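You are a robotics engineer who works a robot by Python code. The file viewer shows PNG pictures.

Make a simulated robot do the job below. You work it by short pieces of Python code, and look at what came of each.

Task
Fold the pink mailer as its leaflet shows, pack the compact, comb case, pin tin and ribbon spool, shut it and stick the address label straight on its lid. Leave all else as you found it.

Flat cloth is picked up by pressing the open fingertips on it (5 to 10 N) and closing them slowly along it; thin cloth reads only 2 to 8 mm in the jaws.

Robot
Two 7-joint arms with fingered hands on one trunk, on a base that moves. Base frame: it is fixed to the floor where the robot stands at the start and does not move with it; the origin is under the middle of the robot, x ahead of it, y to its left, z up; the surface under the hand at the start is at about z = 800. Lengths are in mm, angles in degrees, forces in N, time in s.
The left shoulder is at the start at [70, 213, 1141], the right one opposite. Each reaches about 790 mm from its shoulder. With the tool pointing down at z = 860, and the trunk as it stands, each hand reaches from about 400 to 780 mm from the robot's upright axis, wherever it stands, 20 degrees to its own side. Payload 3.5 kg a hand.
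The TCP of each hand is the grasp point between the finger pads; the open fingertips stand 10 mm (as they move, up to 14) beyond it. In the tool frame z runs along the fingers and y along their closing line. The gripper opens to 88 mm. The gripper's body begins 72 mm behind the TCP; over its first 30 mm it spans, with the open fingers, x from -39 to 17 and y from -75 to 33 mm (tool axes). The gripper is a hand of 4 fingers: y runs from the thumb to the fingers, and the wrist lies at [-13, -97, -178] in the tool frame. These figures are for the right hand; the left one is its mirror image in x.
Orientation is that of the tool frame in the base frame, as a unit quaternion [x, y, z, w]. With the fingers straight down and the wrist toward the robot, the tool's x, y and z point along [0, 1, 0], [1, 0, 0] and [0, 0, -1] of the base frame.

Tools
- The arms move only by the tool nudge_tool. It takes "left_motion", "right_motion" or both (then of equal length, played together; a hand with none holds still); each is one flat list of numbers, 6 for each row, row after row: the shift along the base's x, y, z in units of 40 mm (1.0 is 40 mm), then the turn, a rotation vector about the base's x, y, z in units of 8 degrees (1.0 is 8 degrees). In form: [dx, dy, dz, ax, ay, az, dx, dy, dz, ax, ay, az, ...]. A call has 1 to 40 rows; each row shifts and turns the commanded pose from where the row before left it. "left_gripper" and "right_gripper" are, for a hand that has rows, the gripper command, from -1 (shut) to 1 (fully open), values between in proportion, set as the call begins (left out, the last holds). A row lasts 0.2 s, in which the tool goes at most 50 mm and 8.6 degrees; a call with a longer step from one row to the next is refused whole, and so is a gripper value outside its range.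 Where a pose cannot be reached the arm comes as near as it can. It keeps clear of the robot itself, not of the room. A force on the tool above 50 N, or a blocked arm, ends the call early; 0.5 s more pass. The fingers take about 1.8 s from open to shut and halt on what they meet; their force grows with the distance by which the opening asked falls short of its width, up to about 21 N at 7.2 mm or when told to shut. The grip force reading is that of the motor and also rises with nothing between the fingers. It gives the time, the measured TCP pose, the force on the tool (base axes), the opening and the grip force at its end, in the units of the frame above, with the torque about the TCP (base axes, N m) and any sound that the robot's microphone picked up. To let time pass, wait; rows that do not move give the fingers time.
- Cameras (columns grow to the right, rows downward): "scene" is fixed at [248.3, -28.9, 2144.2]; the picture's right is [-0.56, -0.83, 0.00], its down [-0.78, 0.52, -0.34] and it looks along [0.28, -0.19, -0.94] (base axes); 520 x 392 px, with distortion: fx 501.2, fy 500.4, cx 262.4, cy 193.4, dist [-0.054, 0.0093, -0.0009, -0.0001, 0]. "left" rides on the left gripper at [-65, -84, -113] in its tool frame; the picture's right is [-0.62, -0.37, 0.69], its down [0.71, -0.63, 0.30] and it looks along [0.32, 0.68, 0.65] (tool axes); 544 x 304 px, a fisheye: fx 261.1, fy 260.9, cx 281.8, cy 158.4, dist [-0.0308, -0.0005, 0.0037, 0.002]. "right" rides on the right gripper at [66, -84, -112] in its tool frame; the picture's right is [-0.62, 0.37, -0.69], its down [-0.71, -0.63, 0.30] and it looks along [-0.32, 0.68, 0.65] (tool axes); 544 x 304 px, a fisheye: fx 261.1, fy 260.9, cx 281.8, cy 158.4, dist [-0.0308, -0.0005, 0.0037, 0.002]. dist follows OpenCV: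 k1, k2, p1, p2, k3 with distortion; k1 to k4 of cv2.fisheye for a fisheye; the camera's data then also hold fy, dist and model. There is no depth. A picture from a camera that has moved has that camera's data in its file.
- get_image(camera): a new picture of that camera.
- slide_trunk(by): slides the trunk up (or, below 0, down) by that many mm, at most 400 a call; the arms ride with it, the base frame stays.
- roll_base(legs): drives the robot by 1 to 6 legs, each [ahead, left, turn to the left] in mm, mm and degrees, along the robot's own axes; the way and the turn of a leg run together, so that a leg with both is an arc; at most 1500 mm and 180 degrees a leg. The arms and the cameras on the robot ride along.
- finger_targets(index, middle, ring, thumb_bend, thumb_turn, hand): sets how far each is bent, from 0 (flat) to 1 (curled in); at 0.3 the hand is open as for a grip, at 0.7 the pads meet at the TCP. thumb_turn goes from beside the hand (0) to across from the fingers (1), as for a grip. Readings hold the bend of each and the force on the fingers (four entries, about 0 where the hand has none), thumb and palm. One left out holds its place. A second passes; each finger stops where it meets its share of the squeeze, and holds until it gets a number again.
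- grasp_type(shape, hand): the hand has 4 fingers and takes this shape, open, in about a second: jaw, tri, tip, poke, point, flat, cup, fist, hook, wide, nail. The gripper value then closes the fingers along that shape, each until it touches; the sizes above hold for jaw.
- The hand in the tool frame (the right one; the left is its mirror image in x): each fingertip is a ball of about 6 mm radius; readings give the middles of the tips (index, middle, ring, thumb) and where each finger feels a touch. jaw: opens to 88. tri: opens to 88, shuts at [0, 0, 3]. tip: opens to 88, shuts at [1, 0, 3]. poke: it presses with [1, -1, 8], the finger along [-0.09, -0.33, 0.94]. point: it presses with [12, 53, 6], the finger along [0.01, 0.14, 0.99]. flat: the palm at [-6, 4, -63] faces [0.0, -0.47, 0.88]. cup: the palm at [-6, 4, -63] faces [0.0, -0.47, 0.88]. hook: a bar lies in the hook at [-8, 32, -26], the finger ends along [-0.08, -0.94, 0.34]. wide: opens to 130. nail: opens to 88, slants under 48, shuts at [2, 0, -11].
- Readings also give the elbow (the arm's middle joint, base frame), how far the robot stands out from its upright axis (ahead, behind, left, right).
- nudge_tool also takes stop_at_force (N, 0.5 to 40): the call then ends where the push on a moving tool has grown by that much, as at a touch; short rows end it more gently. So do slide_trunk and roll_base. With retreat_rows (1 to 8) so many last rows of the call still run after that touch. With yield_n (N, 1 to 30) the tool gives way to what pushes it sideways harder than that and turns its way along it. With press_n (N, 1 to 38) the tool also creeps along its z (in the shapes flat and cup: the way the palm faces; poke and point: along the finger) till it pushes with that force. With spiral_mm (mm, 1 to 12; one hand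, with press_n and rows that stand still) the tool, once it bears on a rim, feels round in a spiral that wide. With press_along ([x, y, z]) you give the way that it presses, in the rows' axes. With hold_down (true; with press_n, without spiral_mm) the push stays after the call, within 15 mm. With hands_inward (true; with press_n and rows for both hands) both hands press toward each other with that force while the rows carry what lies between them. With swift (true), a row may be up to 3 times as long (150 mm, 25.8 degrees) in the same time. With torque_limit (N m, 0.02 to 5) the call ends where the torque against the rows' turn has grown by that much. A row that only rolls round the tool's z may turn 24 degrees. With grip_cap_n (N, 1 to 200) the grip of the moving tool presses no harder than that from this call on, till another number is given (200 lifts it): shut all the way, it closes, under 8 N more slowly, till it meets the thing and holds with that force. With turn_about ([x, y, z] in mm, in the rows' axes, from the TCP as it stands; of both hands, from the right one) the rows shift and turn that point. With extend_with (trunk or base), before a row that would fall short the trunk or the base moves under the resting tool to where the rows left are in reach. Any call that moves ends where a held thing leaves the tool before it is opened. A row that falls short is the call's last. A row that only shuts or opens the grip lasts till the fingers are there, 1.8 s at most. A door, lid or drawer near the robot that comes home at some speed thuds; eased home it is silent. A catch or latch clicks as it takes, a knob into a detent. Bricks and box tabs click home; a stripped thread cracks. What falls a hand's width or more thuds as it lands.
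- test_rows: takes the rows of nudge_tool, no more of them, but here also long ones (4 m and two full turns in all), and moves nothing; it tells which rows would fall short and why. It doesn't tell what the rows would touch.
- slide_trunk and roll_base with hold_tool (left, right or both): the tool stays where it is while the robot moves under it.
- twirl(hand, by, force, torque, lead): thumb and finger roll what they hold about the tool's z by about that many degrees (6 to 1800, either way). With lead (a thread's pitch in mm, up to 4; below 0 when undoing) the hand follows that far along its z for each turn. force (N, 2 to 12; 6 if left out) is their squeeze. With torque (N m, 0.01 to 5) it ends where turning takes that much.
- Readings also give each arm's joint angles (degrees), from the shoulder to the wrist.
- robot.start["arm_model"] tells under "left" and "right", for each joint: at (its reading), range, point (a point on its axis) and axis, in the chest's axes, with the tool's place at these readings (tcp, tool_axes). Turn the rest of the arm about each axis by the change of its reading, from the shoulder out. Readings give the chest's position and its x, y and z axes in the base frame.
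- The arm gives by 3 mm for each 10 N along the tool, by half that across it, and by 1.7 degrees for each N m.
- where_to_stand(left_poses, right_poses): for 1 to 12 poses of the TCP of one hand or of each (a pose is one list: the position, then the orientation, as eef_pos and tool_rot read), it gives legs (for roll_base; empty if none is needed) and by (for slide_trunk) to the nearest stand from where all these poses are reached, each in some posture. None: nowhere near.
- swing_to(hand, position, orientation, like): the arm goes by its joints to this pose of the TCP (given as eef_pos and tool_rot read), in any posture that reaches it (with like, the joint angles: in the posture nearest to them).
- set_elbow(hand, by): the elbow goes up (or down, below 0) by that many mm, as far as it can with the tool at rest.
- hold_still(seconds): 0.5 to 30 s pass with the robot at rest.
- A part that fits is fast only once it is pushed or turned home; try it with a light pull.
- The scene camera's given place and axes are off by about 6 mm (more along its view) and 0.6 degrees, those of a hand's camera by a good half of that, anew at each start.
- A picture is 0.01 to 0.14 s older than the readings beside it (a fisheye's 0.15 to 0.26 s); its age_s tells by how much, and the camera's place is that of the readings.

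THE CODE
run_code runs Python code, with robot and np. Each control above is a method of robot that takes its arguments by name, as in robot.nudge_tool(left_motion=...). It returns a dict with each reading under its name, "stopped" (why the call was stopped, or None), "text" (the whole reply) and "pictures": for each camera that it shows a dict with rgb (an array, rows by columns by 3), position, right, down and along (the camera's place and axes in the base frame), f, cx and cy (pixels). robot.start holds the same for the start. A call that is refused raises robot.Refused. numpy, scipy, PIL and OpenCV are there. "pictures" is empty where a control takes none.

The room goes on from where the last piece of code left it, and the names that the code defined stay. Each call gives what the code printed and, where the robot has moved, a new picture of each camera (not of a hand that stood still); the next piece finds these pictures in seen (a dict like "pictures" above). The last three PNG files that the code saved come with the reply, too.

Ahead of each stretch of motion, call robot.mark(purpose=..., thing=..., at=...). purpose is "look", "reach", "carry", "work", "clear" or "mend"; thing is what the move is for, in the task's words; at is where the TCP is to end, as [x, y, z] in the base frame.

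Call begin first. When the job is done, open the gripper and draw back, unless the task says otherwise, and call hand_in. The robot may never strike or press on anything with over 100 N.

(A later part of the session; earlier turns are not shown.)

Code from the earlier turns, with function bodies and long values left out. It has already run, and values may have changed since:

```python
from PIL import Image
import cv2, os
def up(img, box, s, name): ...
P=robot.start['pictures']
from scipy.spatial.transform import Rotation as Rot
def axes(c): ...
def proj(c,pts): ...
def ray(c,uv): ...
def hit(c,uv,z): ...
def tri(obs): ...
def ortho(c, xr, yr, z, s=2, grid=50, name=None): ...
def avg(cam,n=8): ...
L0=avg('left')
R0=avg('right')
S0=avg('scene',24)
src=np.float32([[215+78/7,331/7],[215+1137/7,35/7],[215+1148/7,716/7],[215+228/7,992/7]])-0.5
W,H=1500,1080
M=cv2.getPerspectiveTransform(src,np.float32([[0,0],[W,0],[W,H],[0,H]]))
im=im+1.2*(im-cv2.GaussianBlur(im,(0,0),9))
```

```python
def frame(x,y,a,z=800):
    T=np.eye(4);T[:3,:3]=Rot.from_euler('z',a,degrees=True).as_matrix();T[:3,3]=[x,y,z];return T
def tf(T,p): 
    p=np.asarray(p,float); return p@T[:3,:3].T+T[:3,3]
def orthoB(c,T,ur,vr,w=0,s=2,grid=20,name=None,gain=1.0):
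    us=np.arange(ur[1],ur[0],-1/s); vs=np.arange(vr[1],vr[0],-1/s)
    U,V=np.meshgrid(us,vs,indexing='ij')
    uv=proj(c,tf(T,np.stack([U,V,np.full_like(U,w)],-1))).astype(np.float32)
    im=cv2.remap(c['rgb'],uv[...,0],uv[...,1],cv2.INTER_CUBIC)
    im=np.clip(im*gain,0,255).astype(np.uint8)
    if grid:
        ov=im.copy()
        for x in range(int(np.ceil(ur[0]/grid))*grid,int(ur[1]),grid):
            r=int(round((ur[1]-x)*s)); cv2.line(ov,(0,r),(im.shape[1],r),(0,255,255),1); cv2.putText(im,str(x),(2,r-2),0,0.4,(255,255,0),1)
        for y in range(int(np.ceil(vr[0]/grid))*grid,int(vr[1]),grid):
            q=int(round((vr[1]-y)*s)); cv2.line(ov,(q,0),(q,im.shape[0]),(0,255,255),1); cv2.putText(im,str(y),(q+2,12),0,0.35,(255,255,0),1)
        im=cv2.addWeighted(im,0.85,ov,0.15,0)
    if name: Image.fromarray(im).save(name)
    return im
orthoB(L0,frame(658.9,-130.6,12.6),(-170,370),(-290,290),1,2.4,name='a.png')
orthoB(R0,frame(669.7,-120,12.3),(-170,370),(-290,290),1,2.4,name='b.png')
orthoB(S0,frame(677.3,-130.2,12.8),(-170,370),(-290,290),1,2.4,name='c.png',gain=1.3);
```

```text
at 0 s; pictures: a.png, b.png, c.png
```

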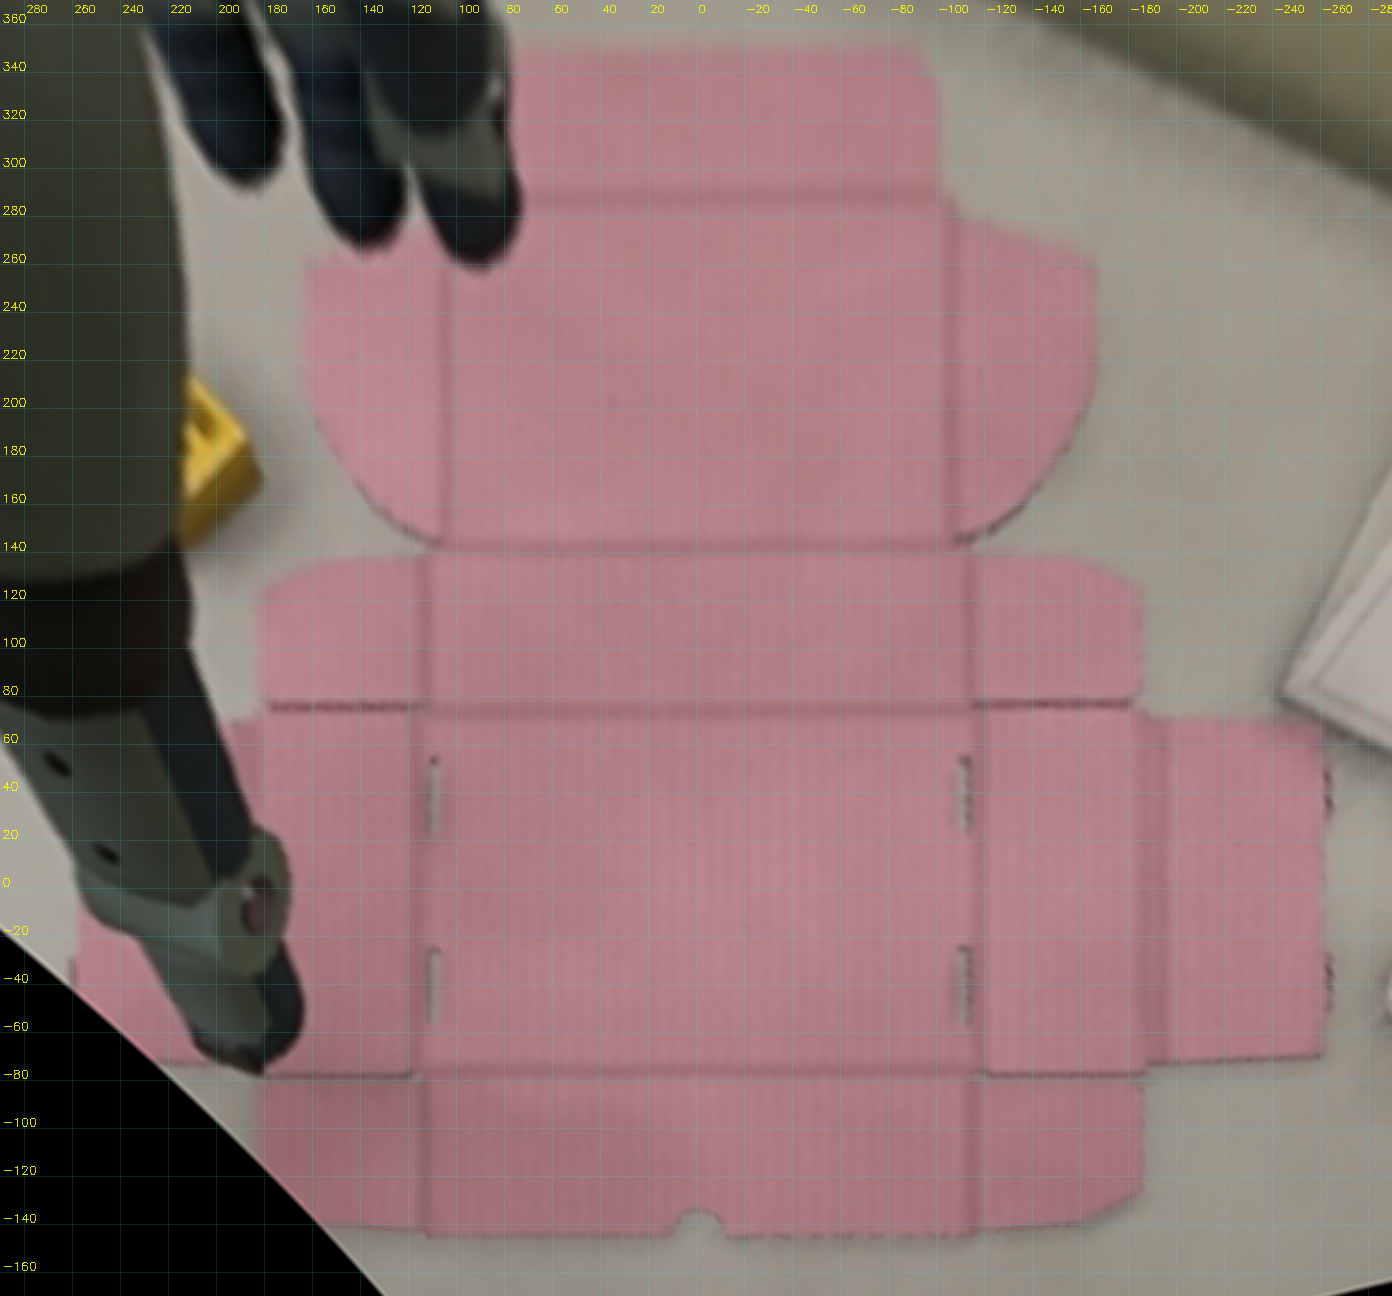

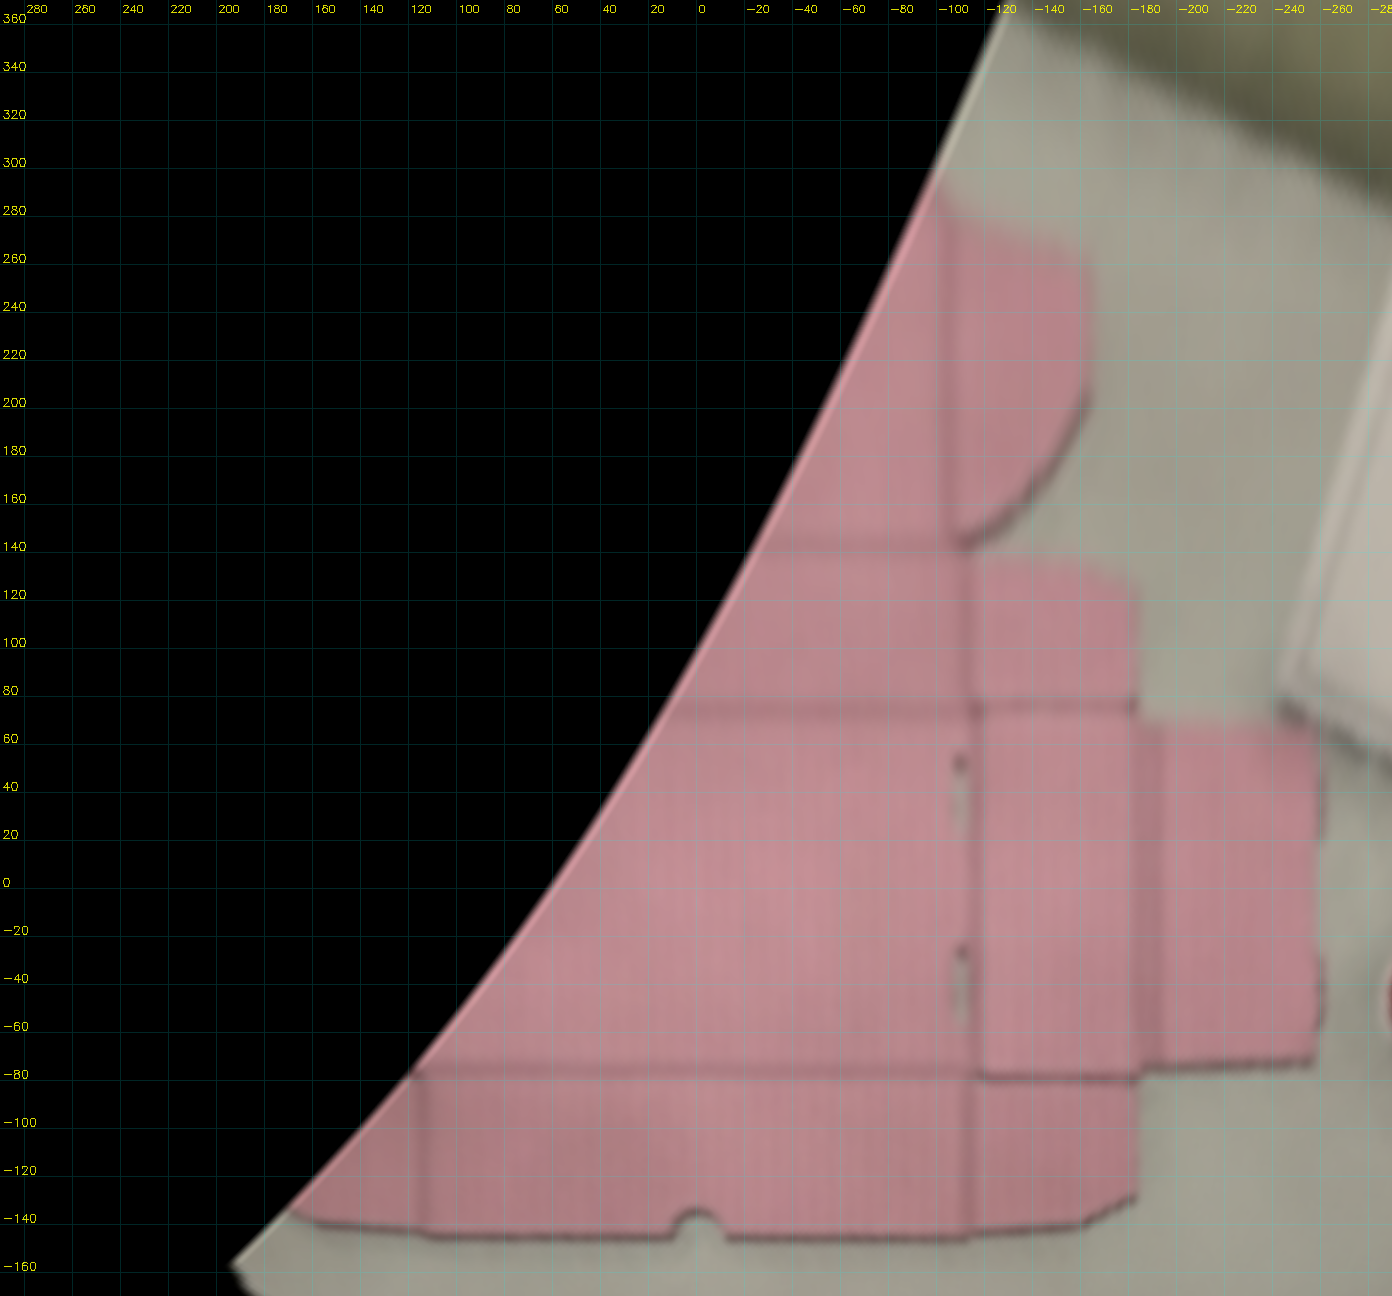

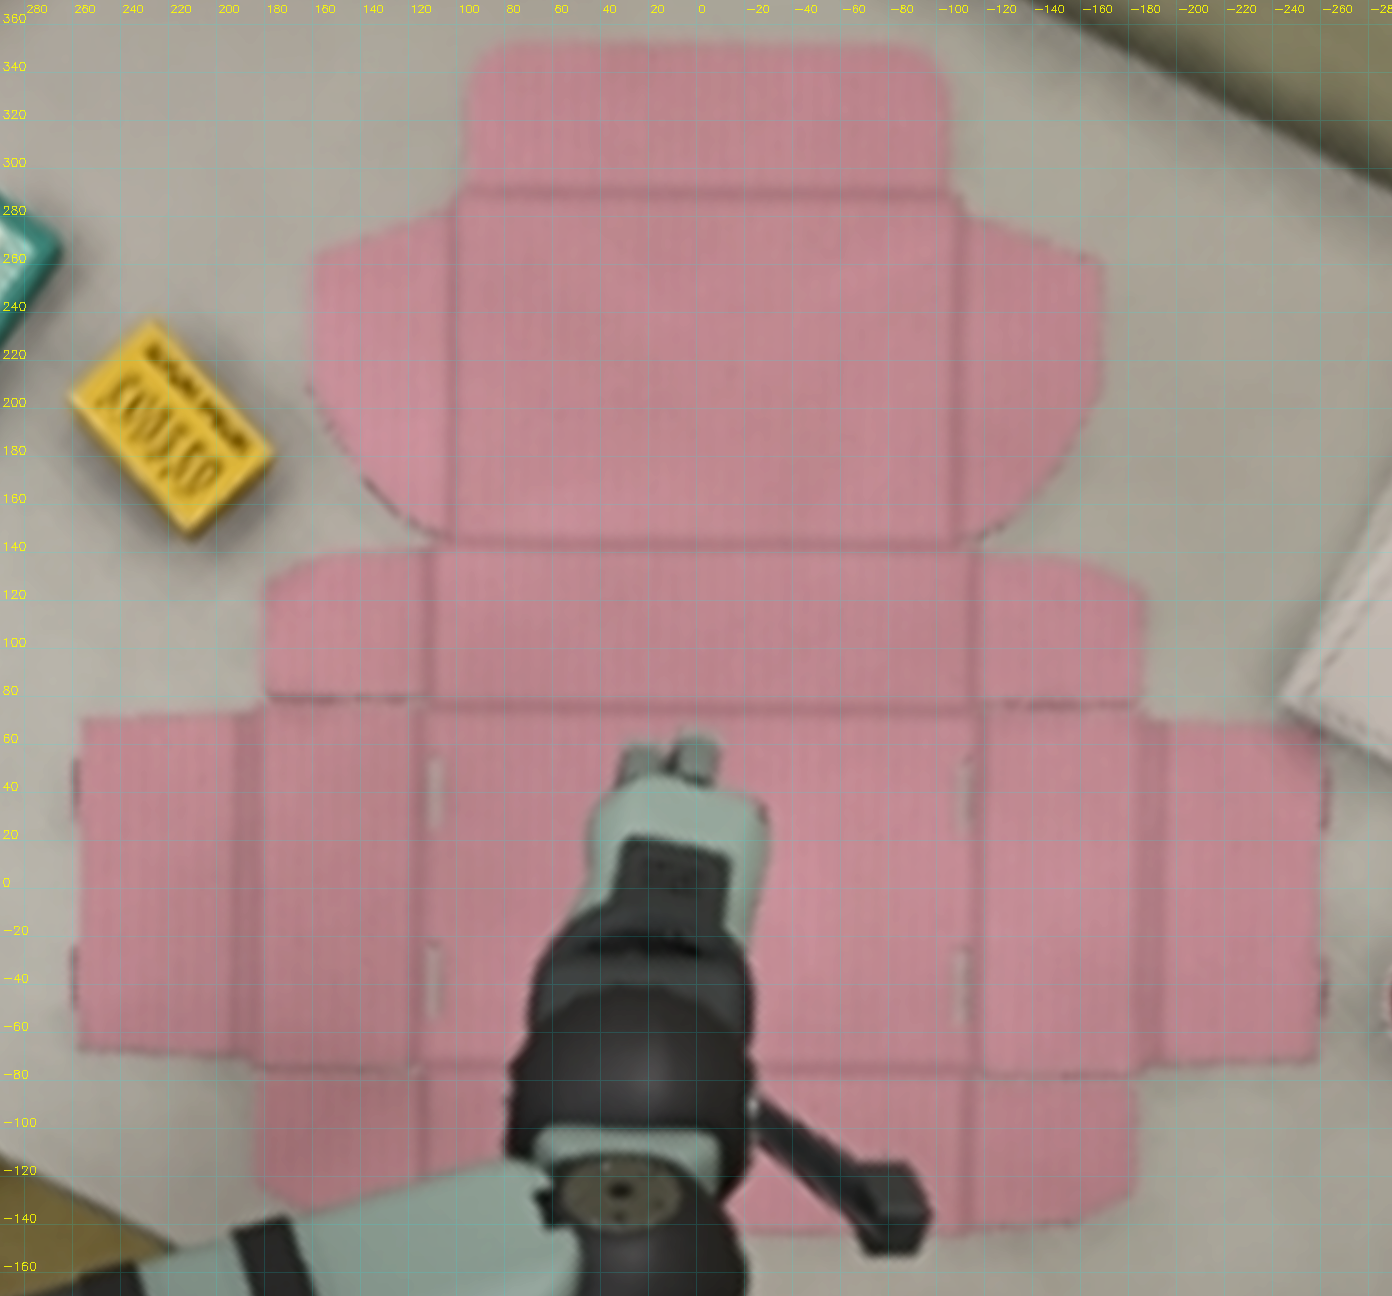

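```python
st=robot.start
def pose(r,h):
    T=np.eye(4);T[:3,:3]=Rot.from_quat(r[h+'_tool_rot']).as_matrix();T[:3,3]=r[h+'_eef_pos'];return T
def tips(r,h): return tf(pose(r,h),r[h+'_fingertips'])
def show(c,box,s,name,pts=(),balls=(),lines=(),gain=1.0):
    x0,y0,x1,y1=box
    im=np.array(Image.fromarray(c['rgb'][y0:y1,x0:x1]).resize(((x1-x0)*s,(y1-y0)*s),Image.BICUBIC))
    im=np.clip(255*(im/255.)**(1/gain),0,255).astype(np.uint8).copy()
    m=lambda p:tuple(int(round(k)) for k in np.clip((proj(c,p)-[x0,y0]+0.5)*s-0.5,-9999,9999))
    for p in pts: cv2.drawMarker(im,m(p),(255,255,0),0,10,1)
    for p,r in balls:
        v=p-c['position'];v/=np.linalg.norm(v);a=np.cross(v,[0.1,0.2,1]);a/=np.linalg.norm(a);b=np.cross(v,a)
        cv2.polylines(im,[np.array([m(p+r*(np.cos(t)*a+np.sin(t)*b)) for t in np.linspace(0,6.283,30)])],True,(0,255,255),1)
    for l in lines:
        l=np.asarray(l,float)
        q=np.concatenate([np.linspace(l[i],l[i+1],8) for i in range(len(l)-1)])
        if (proj(c,q)[:,0]>-3000).all(): cv2.polylines(im,[np.array([m(p) for p in q])],False,(0,255,0),1)
    if name: Image.fromarray(im).save(name)
    return im
show(R0,(190,90,400,304),5,'a.png',balls=[(p,6) for p in tips(st,'right')],gain=1.6)
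show(L0,(190,90,400,304),5,'b.png',balls=[(p,6) for p in tips(st,'left')],gain=1.6)
show(S0,(170,170,420,280),6,'c.png',balls=[(p,6) for h in('left','right') for p in tips(st,h)],pts=[L0['position'],R0['position']],gain=1.6);
```

```text
at 0 s; pictures: a.png, b.png, c.png
```

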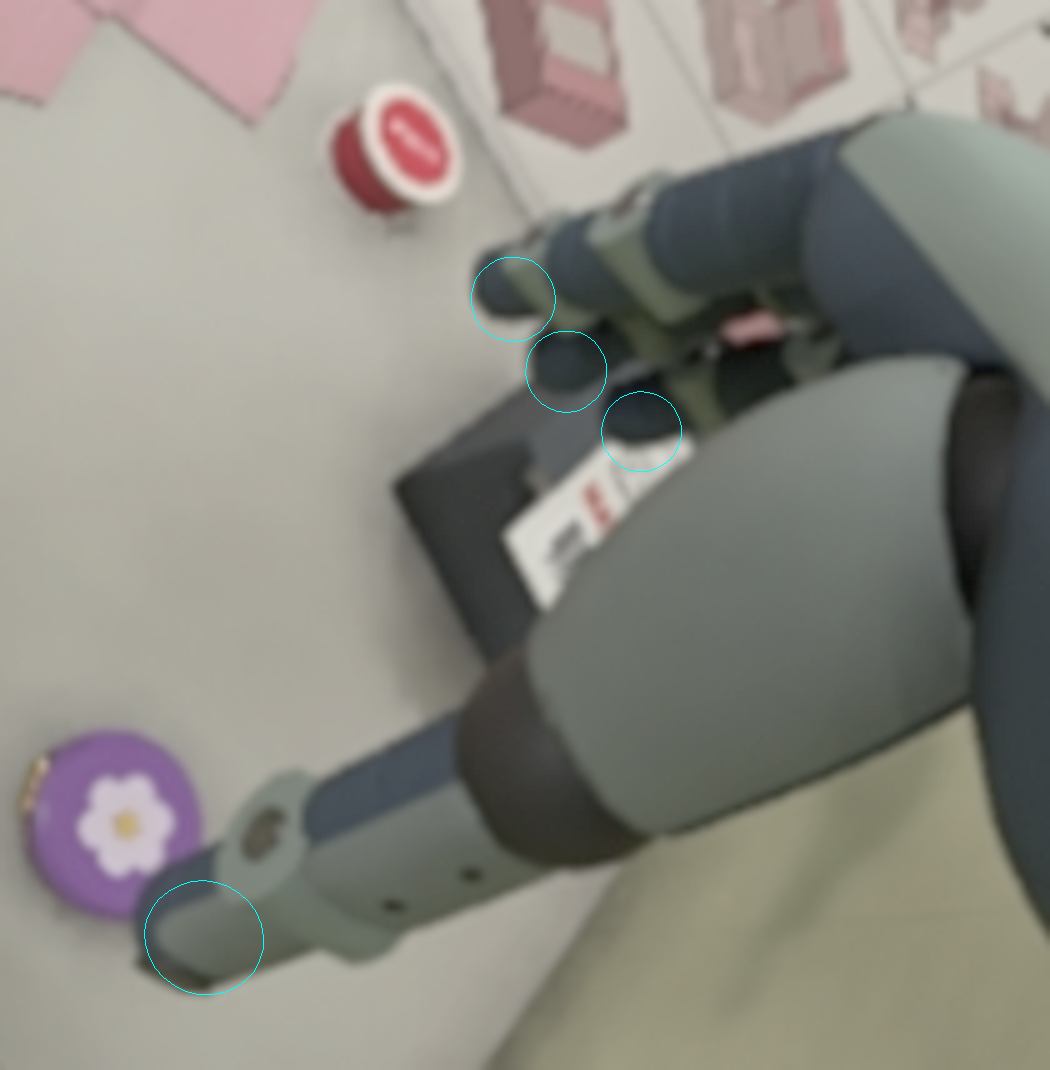

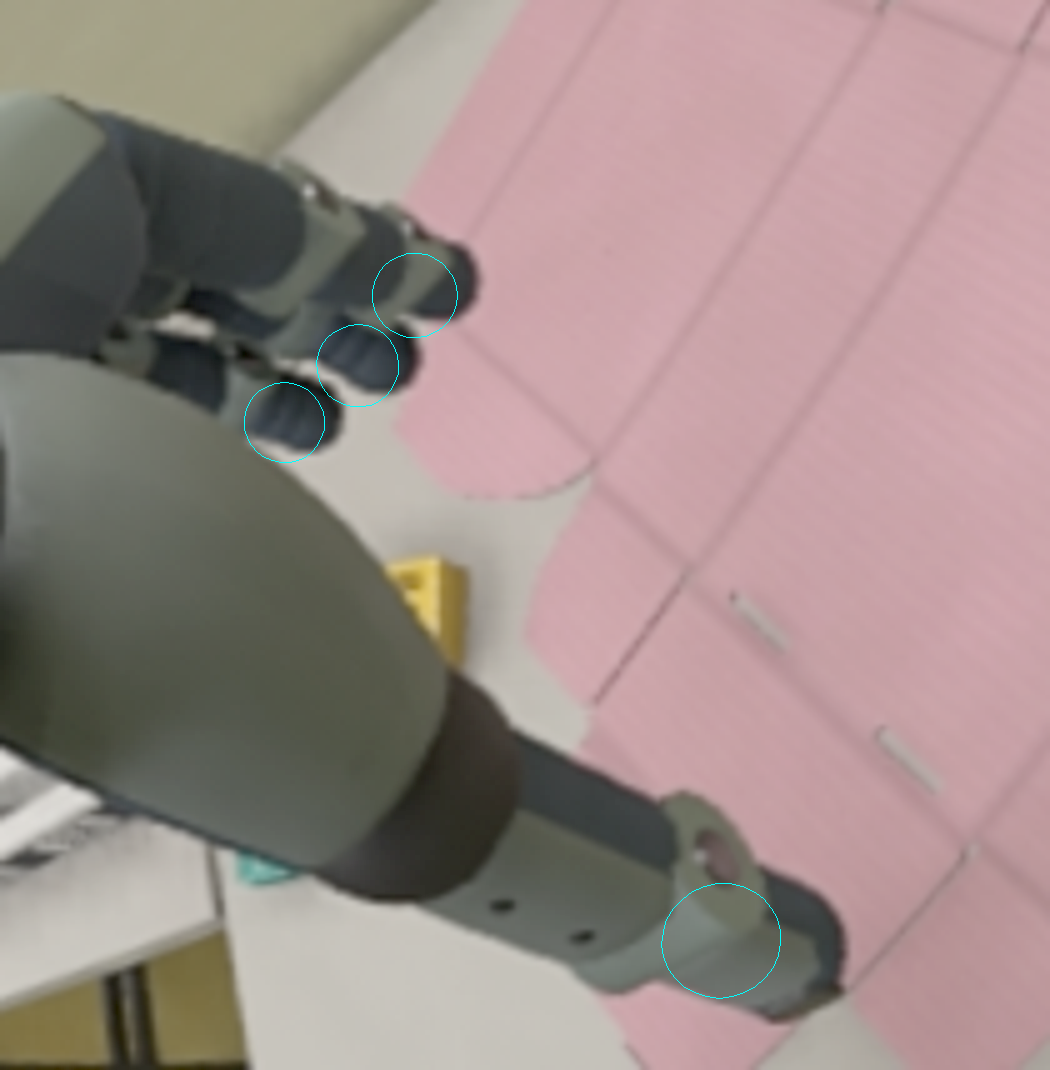

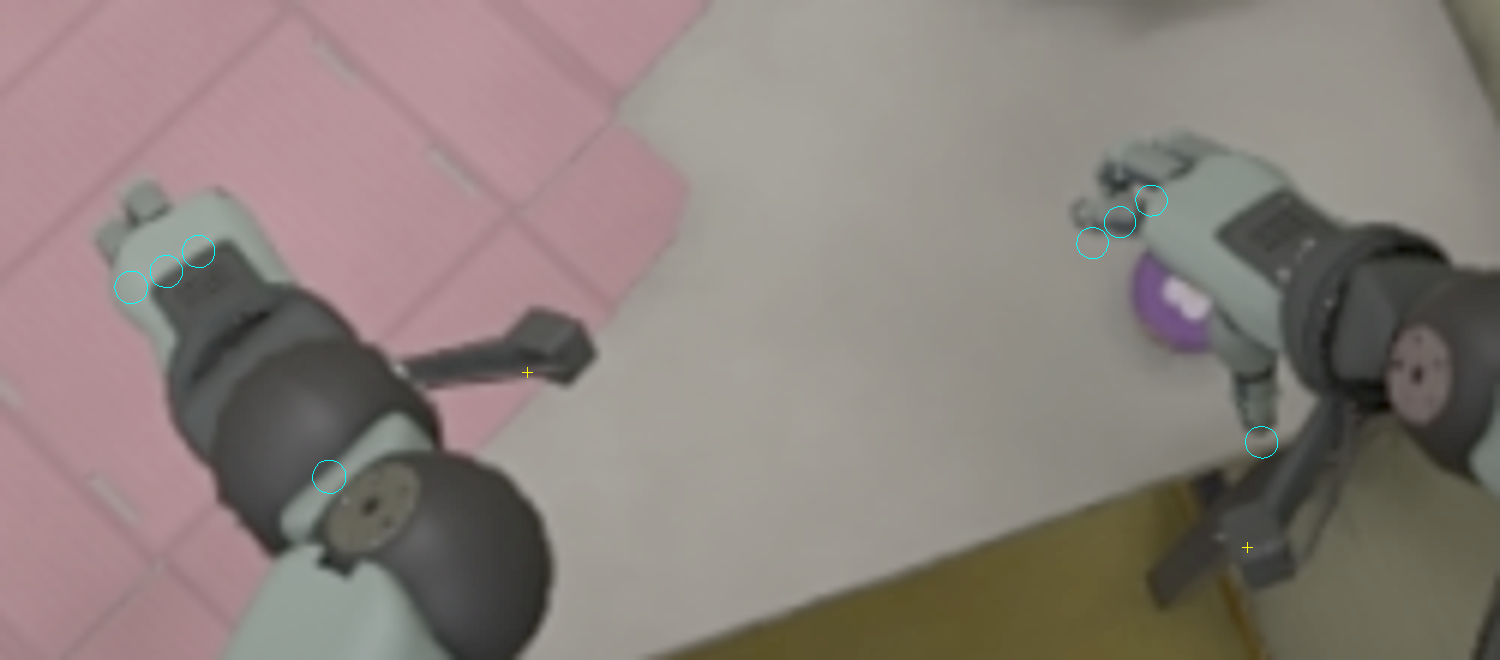

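```python
from scipy.optimize import least_squares
from scipy.ndimage import map_coordinates
# blank model: flat coords (u,v); panel: parent, hinge point, hinge axis (positive = fold up/in), polygon
def mkpanels():
    P={}
    P['base']=(None,None,None,[(-75,-117),(-75,117),(75,117),(75,-117)])
    P['front']=('base',(-75,0),(0,1),[(-75,-114),(-144.5,-114),(-144.5,-11),(-137,-7),(-134.5,0),(-137,7),(-144.5,11),(-144.5,114),(-75,114)])
    P['back']=('base',(75,0),(0,-1),[(75,-114),(143.5,-114),(143.5,114),(75,114)])
    P['lid']=('back',(143.5,0),(0,-1),[(143.5,-105),(289,-105),(289,105),(143.5,105)])
    P['tuck']=('lid',(289,0),(0,-1),[(289,-102),(330,-100.5),(344,-95),(351,-82),(351,82),(344,95),(330,100.5),(289,102)])
    for n,s in(('L',1),('R',-1)):
        P['fe'+n]=('front',(0,114*s),(s,0),[(-78,114*s),(-78,185*s),(-126,185*s),(-139,162*s),(-142.5,114*s)])
        P['be'+n]=('back',(0,114*s),(s,0),[(78,114*s),(78,185*s),(125,185*s),(137,162*s),(140.5,114*s)])
        P['so'+n]=('base',(0,117*s),(s,0),[(-76,117*s),(-76,186*s),(76,186*s),(76,117*s)])
        P['sp'+n]=('so'+n,(0,186*s),(s,0),[(-73,186*s),(-73,194*s),(73,194*s),(73,186*s)])
        P['si'+n]=('sp'+n,(0,194*s),(s,0),[(-73,194*s),(-70.5,259.5*s),(70.5,259.5*s),(73,194*s)])
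        P['df'+n]=('lid',(0,105*s),(s,0),[(144,105*s),(150,123*s),(170,144*s),(192,159*s),(215,166*s),(262,166*s),(280,105*s)])
    return P
PAN=mkpanels()
def ptf(n,ang):
    par,p,a,_=PAN[n]
    if par is None: return np.eye(4)
    R=Rot.from_rotvec(np.radians(ang.get(n,0))*np.array([a[0],a[1],0.])).as_matrix()
    T=np.eye(4);T[:3,:3]=R;q=np.array([p[0],p[1],1.]);T[:3,3]=q-R@q
    return ptf(par,ang)@T
def wire(B,ang,names=None):
    return [tf(B@ptf(n,ang),[(u,v,1) for u,v in PAN[n][3]+PAN[n][3][:1]]) for n in (names or PAN)]
def cor(c,e):
    # e: translation (camera axes, mm), rotation (camera axes, deg)
    A=axes(c);d=dict(c);d['position']=c['position']+np.array(e[:3])@A
    A2=Rot.from_rotvec(np.radians(e[3:6])).as_matrix().T@A
    d['right'],d['down'],d['along']=A2;return d
# features read in the three box-frame views (col,row)
FR={'L':frame(658.9,-130.6,12.6),'R':frame(669.7,-120,12.3),'S':frame(677.3,-130.2,12.8)}
CAM={'L':L0,'R':R0,'S':S0}
F={'slotBL':{'L':(433,795),'S':(434,793)},'slotFL':{'L':(433,986),'S':(432,983)},'slotBR':{'L':(964,795),'S':(964,795),'R':(961,793)},'slotFR':{'L':(964,986),'S':(962,986),'R':(961,986)},
'notch':{'L':(699,1210),'R':(697,1207)},'feR':{'L':(1144,1192),'R':(1139,1195),'S':(1140,1190)},'siRf':{'L':(1323,1055),'R':(1315,1061),'S':(1319,1058)},
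'dfRt':{'L':(1099,258),'R':(1094,258),'S':(1104,261)},'dfLt':{'L':(304,258),'S':(315,254)},'beL':{'L':(257,590),'S':(264,583)},'beR':{'L':(1144,587),'R':(1139,590),'S':(1147,590)},
'lidR':{'L':(953,543),'R':(953,543),'S':(956,545)},'lidL':{'L':(445,544),'S':(451,541)},'fcL':{'L':(421,1072),'R':(420,1072),'S':(420,1068)},'tkR':{'L':(950,197),'S':(960,195)},'frR':{'L':(972,1234),'R':(968,1237),'S':(966,1234)}}
OB=[(n,k,proj(CAM[k],tf(FR[k],[370-r/2.4,290-q/2.4,1]))) for n,d in F.items() for k,(q,r) in d.items()]
names=list(F)
tipobs=[('R',tips(st,'right')[i],np.array(p)/5+[190,90]-0.4) for i,p in enumerate([(511,283),(566,356),(641,411),(196,927)])]+\
 [('L',tips(st,'left')[i],np.array(p)/5+[190,90]-0.4) for i,p in enumerate([(441,281),(383,355),(305,415),(787,952)])]+\
 [('S',tips(st,'right')[i],np.array(p)/6+[170,170]-0.4) for i,p in [(0,(1086,216)),(3,(1256,418))]]
def res(x):
    cs={k:cor(CAM[k],x[6*i:6*i+6]) for i,k in enumerate('LRS')};z=x[18];pt=x[19:].reshape(-1,2)
    r=[(proj(cs[k],[*pt[names.index(n)],z])-uv)/0.5 for n,k,uv in OB]
    r+=[(proj(cs[k],p)-uv)/(1.0 if k=='S' else 1.8) for k,p,uv in tipobs]
    r+=[x[0:3]/3.5,x[3:6]/0.35,x[6:9]/3.5,x[9:12]/0.35,x[12:15]/[6,6,9],x[15:18]/0.6,[(z-802)/5]]
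    return np.concatenate(r)
x0=np.r_[np.zeros(18),801,np.ravel([hit(CAM[k],uv,801)[:2] for n in names for k,uv in [[(k,uv) for m,k,uv in OB if m==n][0]]])]
so=least_squares(res,x0);x=so.x
print(x[:18].reshape(3,6).round(2),x[18],np.sqrt(np.mean(so.fun**2)))
pt=dict(zip(names,x[19:].reshape(-1,2)))
cen=np.mean([pt[k] for k in names[:4]],0);d=pt['slotBL']+pt['slotFL']-pt['slotBR']-pt['slotFR']
print(cen,np.degrees(np.arctan2(-d[0],d[1])),np.linalg.norm(d)/2)
ERR={'left':x[0:6],'right':x[6:12],'scene':x[12:18]}
B=frame(*cen,np.degrees(np.arctan2(-d[0],d[1])),x[18]-1)
for n in names: print(n,tf(np.linalg.inv(B),[*pt[n],800]).round(1))
show(cor(S0,ERR['scene']),(40,100,320,320),4,'a.png',lines=wire(B,{}));
```

```text
[[-3.85  2.03  7.73  0.12 -0.13  0.2 ]
 [ 0.09  2.04  0.42 -0.03  0.08 -0.28]
 [ 2.14 -1.02  3.25 -0.63 -0.   -0.22]] 803.7597909383387 0.4166325238441148
[ 661.75485269 -125.12486317] 12.478952842233362 218.4585208801328
slotBL [ 39.3 109.2  -2.8]
slotFL [-39.3 109.2  -2.8]
slotBR [  39.4 -109.3   -2.8]
slotFR [ -39.4 -109.2   -2.8]
notch [-130.9   -0.4   -2.8]
feR [-124.1 -182.8   -2.8]
siRf [ -68.4 -255.9   -2.8]
dfRt [ 259.7 -164.6   -2.8]
dfLt [260.7 161.6  -2.8]
beL [124.5 181.3  -2.8]
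beR [ 124.3 -183.1   -2.8]
lidR [ 142.7 -105.2   -2.8]
lidL [142.8 103.9  -2.8]
fcL [-74.6 113.8  -2.8]
tkR [ 285.9 -104.3   -2.8]
frR [-141.7 -112.1   -2.8]
at 0 s; pictures: a.png
```

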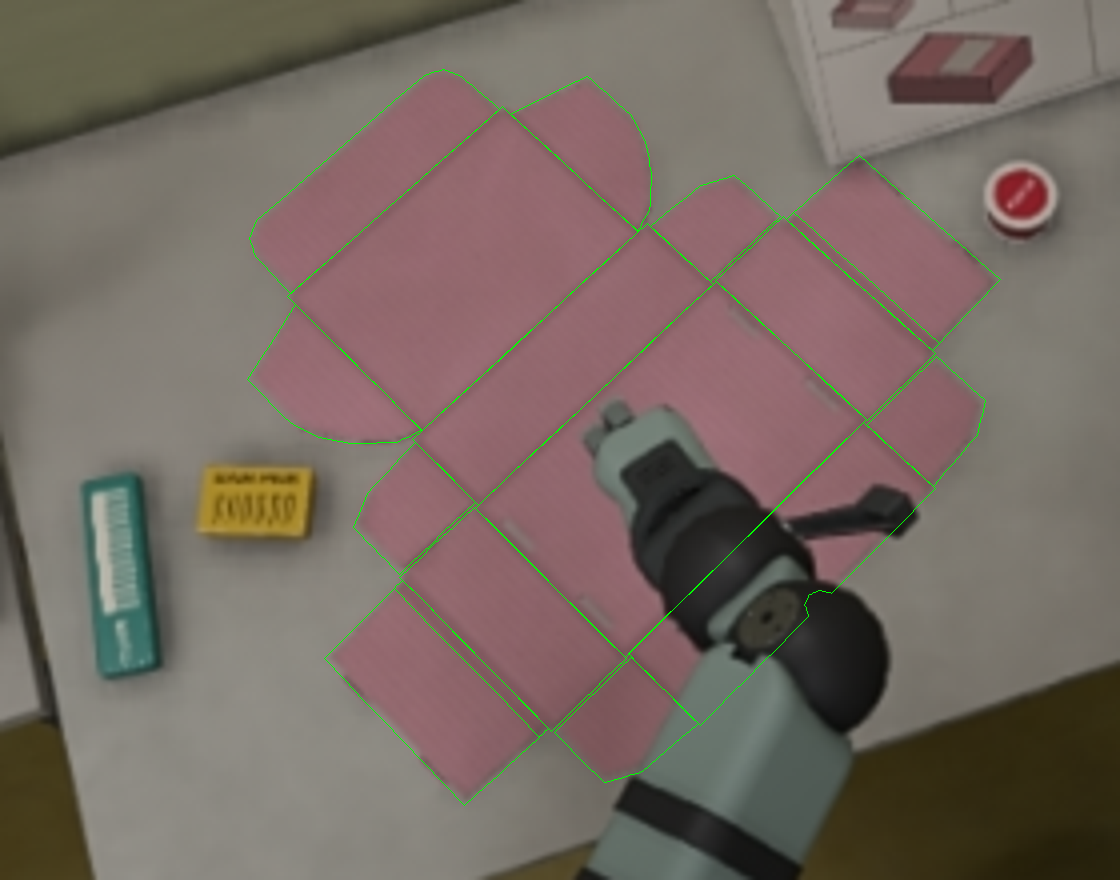

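```python
AM=st['arm_model']
def chestT(r):
    T=np.eye(4);T[:3,:3]=np.array(r['chest axes']).T;T[:3,3]=r['chest position'];return T
def fk(h,q):
    m=AM[h];T=np.eye(4);pts=[]
    for i in range(7):
        a=np.array(m['axis'][i]);a=a/np.linalg.norm(a);p=np.array(m['point'][i])
        pts.append(tf(T,p))
        R=Rot.from_rotvec(a*np.radians(q[i]-m['at'][i])).as_matrix();J=np.eye(4);J[:3,:3]=R;J[:3,3]=p-R@p;T=T@J
    E=np.eye(4);E[:3,:3]=Rot.from_matrix(np.array(m['tool_axes']).T).as_matrix();E[:3,3]=m['tcp']
    return T@E,np.array(pts)
def ik(h,T,C,q0,w=0.02):
    lo,hi=np.array(AM[h]['range']).T;G=np.linalg.inv(C)@T
    def f(q):
        E,_=fk(h,q)
        return np.r_[E[:3,3]-G[:3,3],5*np.degrees(Rot.from_matrix(E[:3,:3]@G[:3,:3].T).as_rotvec()),w*(q-q0)]
    s=least_squares(f,np.clip(q0,lo+3.1,hi-3.1),bounds=(lo+3,hi-3))
    return s.x,np.linalg.norm(s.fun[:6]),tf(C,fk(h,s.x)[1])
RD=np.array([[0,1,0],[1,0,0],[0,0,-1.]]).T
def ori(yaw=0,pitch=0,roll=0):
    # yaw about up (relative to the box), pitch>0: fingers swing forward (tool z toward tool y), roll>0: tool z swings to the hand's left
    return B[:3,:3]@Rot.from_euler('ZYX',[yaw,-pitch,roll],degrees=True).as_matrix()@RD
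def PB(p,R,off=(0,0,0)):
    T=np.eye(4);T[:3,:3]=R;T[:3,3]=tf(B,p)-R@np.array(off,float);return T
def PW(p,R,off=(0,0,0)):
    T=np.eye(4);T[:3,:3]=R;T[:3,3]=np.array(p,float)-R@np.array(off,float);return T
def toB(p): return tf(np.linalg.inv(B),p)
from scipy.spatial.transform import Slerp
def nrows(A,Bb,v,w):
    return max(np.linalg.norm(Bb[:3,3]-A[:3,3])/v,np.degrees(Rot.from_matrix(Bb[:3,:3]@A[:3,:3].T).magnitude())/w,1e-6)
def path(T0,way,v=35,w=7,n=None):
    Ts=[T0]+list(way);s=np.r_[0,np.cumsum([nrows(Ts[i],Ts[i+1],v,w) for i in range(len(way))])]
    n=n or max(1,int(np.ceil(s[-1]-1e-6)));t=np.linspace(0,s[-1],n+1)
    p=np.stack([np.interp(t,s,[T[k,3] for T in Ts]) for k in range(3)],1)
    R=Slerp(s,Rot.from_matrix([T[:3,:3] for T in Ts]))(np.clip(t,0,s[-1]))
    rows=np.c_[np.diff(p,axis=0)/40,np.degrees((R[1:]*R[:-1].inv()).as_rotvec())/8]
    return rows
last=st
def rep(r,hs=('left','right')):
    print('t',r.get('clock'),'stopped:',r['stopped'])
    for h in hs:
        if h+'_eef_pos' not in r: continue
        T=pose(r,h);e=Rot.from_matrix(B[:3,:3].T@T[:3,:3]@RD.T).as_euler('ZYX',degrees=True)*[1,-1,1]
        print(h,'W',T[:3,3].round(1),'B',toB(T[:3,3]).round(1),'ypr',e.round(1),'F',r[h+'_ft_force'],'open',r[h+'_gripper_width'],'ff',r[h+'_finger forces'])
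        print('   tipsB',toB(tips(r,h)).round(1).tolist(),'q',r[h+'_joint angles'],'elb',r[h+'_elbow'])
    for l in r['text'].split('\n'):
        if ':' not in l or any(k in l.lower() for k in('sound','short','touch','heard','click','mean')): print('  >',l)
def do(f,**k):
    global last
    r=f(**k);last={**last,**r};return r
def go(left=None,right=None,v=35,w=7,hold=0,test=False,quiet=False,**k):
    W={h:(x if isinstance(x,list) else [x]) for h,x in(('left',left),('right',right)) if x is not None}
    n=max(len(path(pose(last,h),W[h],v,w)) for h in W)
    a={h+'_motion':np.r_[path(pose(last,h),W[h],v,w,n),np.zeros((hold,6))].ravel().round(5).tolist() for h in W}
    if test: print(n,robot.test_rows(**a)['text']);return
    r=do(robot.nudge_tool,**a,**k)
    if not quiet: rep(r,list(W))
    return r
for h in('left','right'): print(tf(chestT(st),fk(h,st[h+'_joint angles'])[0][:3,3]),st[h+'_eef_pos'])
def stand(x,y,a,z=1142): return frame(x,y,a,z)
tests=[('left',(30,60,12),(-30,0,0)),('right',(-120,-60,10),(10,0,0)),('right',(110,-170,10),(70,0,0)),('right',(150,-110,10),(30,0,0)),('right',(0,-240,10),(75,0,0)),('right',(0,-110,100),(90,0,0)),('right',(0,-110,40),(90,0,0)),('left',(0,240,10),(-75,0,0)),('left',(0,110,100),(-90,0,0)),('left',(0,110,40),(-90,0,0)),('right',(75,-130,260),(60,60,0)),('left',(75,130,260),(-60,60,0))]
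for S in[(0,0,0,1142),(120,-70,0,1142),(120,-100,5,1142),(120,-100,5,1230)]:
    print(S)
    for h,p,o in tests:
        q,e,pts=ik(h,PB(p,ori(*o)),stand(*S),np.array([90,30,0,80,0,0,0.]))
        print(h,p,o,q.round(),round(e,1),pts[3].round())
```

```text
[ 550.71074858 -100.40543005 1085.65678004] [552.9, -100.4, 1083.2]
[ 374.05981548 -401.00723985 1045.51846517] [376.8, -402.2, 1041.9]
(0, 0, 0, 1142)
left (30, 60, 12) (-30, 0, 0) [ 86. -20.  32.  24.  26. -18. -30.] 9.1 [ 337.  100. 1100.]
right (-120, -60, 10) (10, 0, 0) [117.  14.   1.  96. -14.  10. -35.] 0.0 [ 335. -282. 1249.]
right (110, -170, 10) (70, 0, 0) [  82.   15.   40.   11.   -0.  -61. -103.] 146.7 [ 351. -268. 1080.]
right (150, -110, 10) (30, 0, 0) [ 81.   8.  35.  11.  -0. -38. -63.] 111.4 [ 354. -233. 1073.]
right (0, -240, 10) (75, 0, 0) [  81.   23.   38.   11.   -0.  -73. -114.] 101.5 [ 338. -312. 1078.]
right (0, -110, 100) (90, 0, 0) [  89.   13.   34.   11.   -0.  -87. -112.] 59.5 [ 358. -262. 1116.]
right (0, -110, 40) (90, 0, 0) [  84.   13.   35.   11.   -0.  -81. -115.] 66.1 [ 354. -261. 1089.]
left (0, 240, 10) (-75, 0, 0) [102.   4.   0.  59. -35. -22. -47.] 0.0 [ 361.  234. 1175.]
left (0, 110, 100) (-90, 0, 0) [ 95.  -6.  23.  27. -22. -54. -52.] 0.1 [ 360.  173. 1142.]
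left (0, 110, 40) (-90, 0, 0) [ 84.  -8.  31.  16.  -8. -57. -68.] 0.3 [ 353.  157. 1088.]
right (75, -130, 260) (60, 60, 0) [ 82.  24.  99.  11.  -0. -78. -97.] 78.7 [ 346. -307. 1110.]
left (75, 130, 260) (-60, 60, 0) [106.  10.  16.  58. -56.  18. -44.] 0.0 [ 355.  259. 1194.]
(120, -70, 0, 1142)
left (30, 60, 12) (-30, 0, 0) [114. -11.  22.  89.  13.  12.  -6.] 0.0 [ 460.   79. 1237.]
right (-120, -60, 10) (10, 0, 0) [122.  14.  12. 125.  -3.  34. -34.] 0.0 [ 446. -345. 1271.]
right (110, -170, 10) (70, 0, 0) [ 80.  11.  39.  11.  -0. -69. -99.] 41.8 [ 472. -319. 1071.]
right (150, -110, 10) (30, 0, 0) [ 80.   2.  31.  11.  -0. -44. -57.] 8.5 [ 474. -278. 1067.]
right (0, -240, 10) (75, 0, 0) [ 83.  26.  31.  25. -22. -74. -93.] 0.1 [ 453. -399. 1088.]
right (0, -110, 100) (90, 0, 0) [105.  15.   8.  49. -52. -62. -68.] 0.0 [ 470. -353. 1191.]
right (0, -110, 40) (90, 0, 0) [ 97.  14.   9.  44. -49. -60. -72.] 0.0 [ 475. -350. 1148.]
left (0, 240, 10) (-75, 0, 0) [117.  16.  -3.  99. -31.  -8. -72.] 0.0 [ 451.  230. 1247.]
left (0, 110, 100) (-90, 0, 0) [125.   3.   8.  90. -30. -22. -61.] 0.0 [ 445.  155. 1288.]
left (0, 110, 40) (-90, 0, 0) [116.   1.   6.  86. -32. -17. -63.] 0.0 [ 465.  146. 1246.]
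right (75, -130, 260) (60, 60, 0) [ 80.  36.  79.  40. -48. -62. -59.] 0.1 [ 438. -430. 1092.]
left (75, 130, 260) (-60, 60, 0) [117.  37.  22. 102. -58.  11. -79.] 0.0 [ 414.  315. 1228.]
(120, -100, 5, 1142)
left (30, 60, 12) (-30, 0, 0) [114. -12.  21.  86.  10.  10.  -9.] 0.0 [ 446.   71. 1233.]
right (-120, -60, 10) (10, 0, 0) [122.  14.  12. 128.   1.  39. -27.] 0.0 [ 468. -345. 1273.]
right (110, -170, 10) (70, 0, 0) [ 80.  14.  40.  11.  -0. -69. -98.] 25.3 [ 491. -333. 1069.]
right (150, -110, 10) (30, 0, 0) [ 86.   7.  12.  25. -18. -34. -34.] 0.1 [ 498. -308. 1096.]
right (0, -240, 10) (75, 0, 0) [ 90.  31.  14.  38. -43. -60. -76.] 0.0 [ 473. -428. 1118.]
right (0, -110, 100) (90, 0, 0) [111.  15.  -2.  59. -56. -52. -66.] 0.0 [ 488. -356. 1217.]
right (0, -110, 40) (90, 0, 0) [101.  14.  -2.  53. -56. -49. -68.] 0.0 [ 496. -352. 1172.]
left (0, 240, 10) (-75, 0, 0) [115.  13.  -2.  92. -34. -13. -70.] 0.0 [ 433.  213. 1238.]
left (0, 110, 100) (-90, 0, 0) [123.   0.   8.  85. -33. -26. -61.] 0.0 [ 431.  140. 1278.]
left (0, 110, 40) (-90, 0, 0) [114.  -2.   5.  81. -35. -21. -62.] 0.0 [ 449.  133. 1235.]
right (75, -130, 260) (60, 60, 0) [ 87.  39.  54.  43. -70. -44. -44.] 0.1 [ 461. -450. 1113.]
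left (75, 130, 260) (-60, 60, 0) [115.  33.  23.  95. -59.   7. -74.] 0.0 [ 396.  291. 1225.]
(120, -100, 5, 1230)
left (30, 60, 12) (-30, 0, 0) [ 98. -15.  15.  75.   8.  13. -10.] 0.0 [ 458.   60. 1244.]
right (-120, -60, 10) (10, 0, 0) [105.   9.   8. 116.  -8.  44. -31.] 0.0 [ 497. -319. 1278.]
right (110, -170, 10) (70, 0, 0) [  71.   14.   43.   11.   -0.  -60. -103.] 48.1 [ 478. -331. 1119.]
right (150, -110, 10) (30, 0, 0) [ 71.   5.  35.  11.  -0. -34. -61.] 19.3 [ 477. -289. 1113.]
right (0, -240, 10) (75, 0, 0) [  70.   26.   39.   17.  -12.  -70. -105.] 0.2 [ 464. -396. 1118.]
right (0, -110, 100) (90, 0, 0) [ 97.  14.  -0.  49. -55. -48. -70.] 0.0 [ 498. -352. 1236.]
right (0, -110, 40) (90, 0, 0) [ 85.  15.   8.  39. -47. -52. -76.] 0.0 [ 493. -354. 1178.]
left (0, 240, 10) (-75, 0, 0) [ 99.  11.  -4.  79. -39.  -8. -69.] 0.0 [ 453.  201. 1245.]
left (0, 110, 100) (-90, 0, 0) [109.  -3.   4.  78. -36. -20. -63.] 0.0 [ 456.  129. 1301.]
left (0, 110, 40) (-90, 0, 0) [ 99.  -4.   0.  69. -38. -17. -62.] 0.0 [ 464.  122. 1247.]
right (75, -130, 260) (60, 60, 0) [ 69.  37.  80.  39. -54. -60. -64.] 0.1 [ 451. -441. 1135.]
left (75, 130, 260) (-60, 60, 0) [ 99.  29.  23.  85. -68.   7. -78.] 0.0 [ 420.  276. 1246.]
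at 0 s; pictures: none, as the robot has not moved
```

```python
robot.mark(purpose='reach',thing='pink mailer',at=tf(B,[15,-65,12]).round().tolist())
r=do(robot.roll_base,legs=[[178,-108,8]]);rep(r);print(r['robot x, y, heading'],r['stands out'],r['chest position'])
TL=PB((-135,70,55),ori(-10,0,0));TR=PB((15,-68,50),ori(40,0,0))
go(left=TL,right=TR,test=True)
```

```text
t 2.1 stopped: None
left W [ 745.7 -121.  1081.7] B [ 82.9 -14.1 278.9] ypr [-4.8 -0.2  0.3] F [-0.6, 0.1, 0.2] open 87.7 ff [0.0, 0.1, 0.1, 0.0, 0.1, 0.0]
   tipsB [[131.1, -23.6, 276.4], [132.4, -9.6, 276.1], [134.5, 4.4, 279.2], [32.5, -9.7, 277.7]] q [129.8, -16.2, 66.9, 60.6, 70.2, -13.8, -11.3] elb [455.9, 45.0, 1309.4]
right W [ 611.1 -443.3 1042.2] B [-118.2 -299.7  239.4] ypr [-4.8 -0.3  0. ] F [-0.2, -0.1, 0.3] open 87.8 ff [0.0, 0.0, 0.0, 0.0, 0.0, 0.0]
   tipsB [[-68.7, -298.4, 237.9], [-68.8, -313.2, 235.8], [-70.4, -327.1, 239.9], [-167.7, -295.3, 238.8]] q [165.1, 2.9, -57.6, 129.7, -41.2, -10.9, -36.0] elb [377.2, -323.8, 1422.6]
[180.2, -91.0, 7.7] [619.0, 265.0, 276.0, 467.0] [187.2, -95.7, 1141.6]
10 every row is in reach
left fingertips at the last pose, as now bent (base frame): [[561.0, -87.0, 857.0], [561.0, -73.0, 856.0], [561.0, -59.0, 859.0], [462.0, -87.0, 858.0]]
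right fingertips at the last pose, as now bent (base frame): [[714.0, -145.0, 853.0], [726.0, -153.0, 852.0], [737.0, -161.0, 855.0], [658.0, -227.0, 853.0]]
at 2 s; pictures: scene, right, left
```

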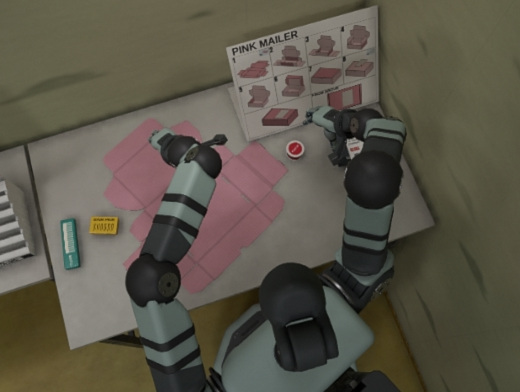

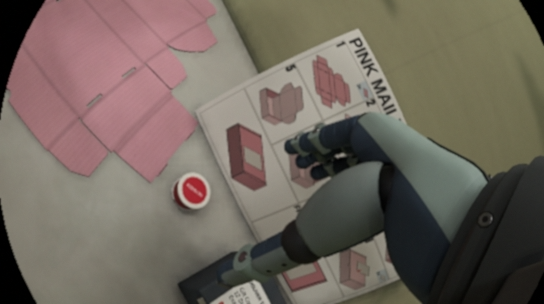

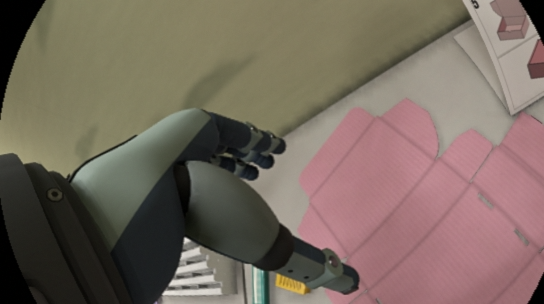

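```python
LOG=[]
def snap(cams=('scene','left','right'),n=4):
    out={}
    for k in cams:
        c=avg(k,n);LOG.append((k,c,dict(last)));out[k]=cor(c,ERR[k])
    return out
C1=snap()
robot.mark(purpose='reach',thing='pink mailer front wall',at=TL[:3,3].round().tolist())
do(robot.grasp_type,shape='nail',hand='left')
go(left=TL,right=TR,left_gripper=-0.2,right_gripper=-0.25,v=30)
C=snap()
print(last['left_fingertips'],last['left_bend'],last['right_fingertips'],last['right_bend'])
show(C['left'],(180,80,400,280),5,'a.png',balls=[(p,6) for p in tips(last,'left')],lines=wire(B,{}),gain=1.5)
show(C['right'],(0,0,544,304),2,'b.png',balls=[(p,6) for p in tips(last,'right')],lines=wire(B,{}),gain=1.3);
```

```text
t 6.5 stopped: None
left W [516.6 -85.  855.5] B [-133.1   70.5   52.7] ypr [-10.   -0.1   0.4] F [0.1, -1.0, 0.0] open 35.3 ff [0.1, 0.1, 0.0, 0.0, 0.1, 0.0]
   tipsB [[-109.6, 65.5, 64.0], [-135.7, 78.7, 91.5], [-135.4, 91.7, 98.8], [-157.5, 74.6, 64.0]] q [117.5, -20.9, 62.7, 128.2, 74.8, 24.1, 53.6] elb [481.3, 29.6, 1255.2]
right W [ 692.  -188.5  854.4] B [ 15.8 -68.4  51.6] ypr [39.8  0.1  0.3] F [0.8, -1.0, -0.7] open 33.4 ff [0.0, 0.1, 0.1, 0.0, 0.0, 0.0]
   tipsB [[29.2, -50.7, 48.1], [39.2, -61.5, 48.2], [48.0, -71.4, 51.7], [-1.6, -83.4, 50.5]] q [124.7, -6.5, -20.4, 110.4, -47.4, 11.1, -44.3] elb [530.7, -237.8, 1286.5]
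[[-0.8, 24.0, -11.3], [7.8, -4.1, -38.7], [20.7, -6.1, -45.9], [-0.2, -24.8, -11.2]] [0.62, 0.93, 0.95, 0.42, 1.0] [[5.0, 21.6, 3.6], [-9.7, 22.4, 3.4], [-22.9, 22.8, -0.1], [-0.4, -23.0, 1.1]] [0.55, 0.55, 0.55, 0.54, 1.0]
at 6 s; pictures: scene, right, left, a.png, b.png
```

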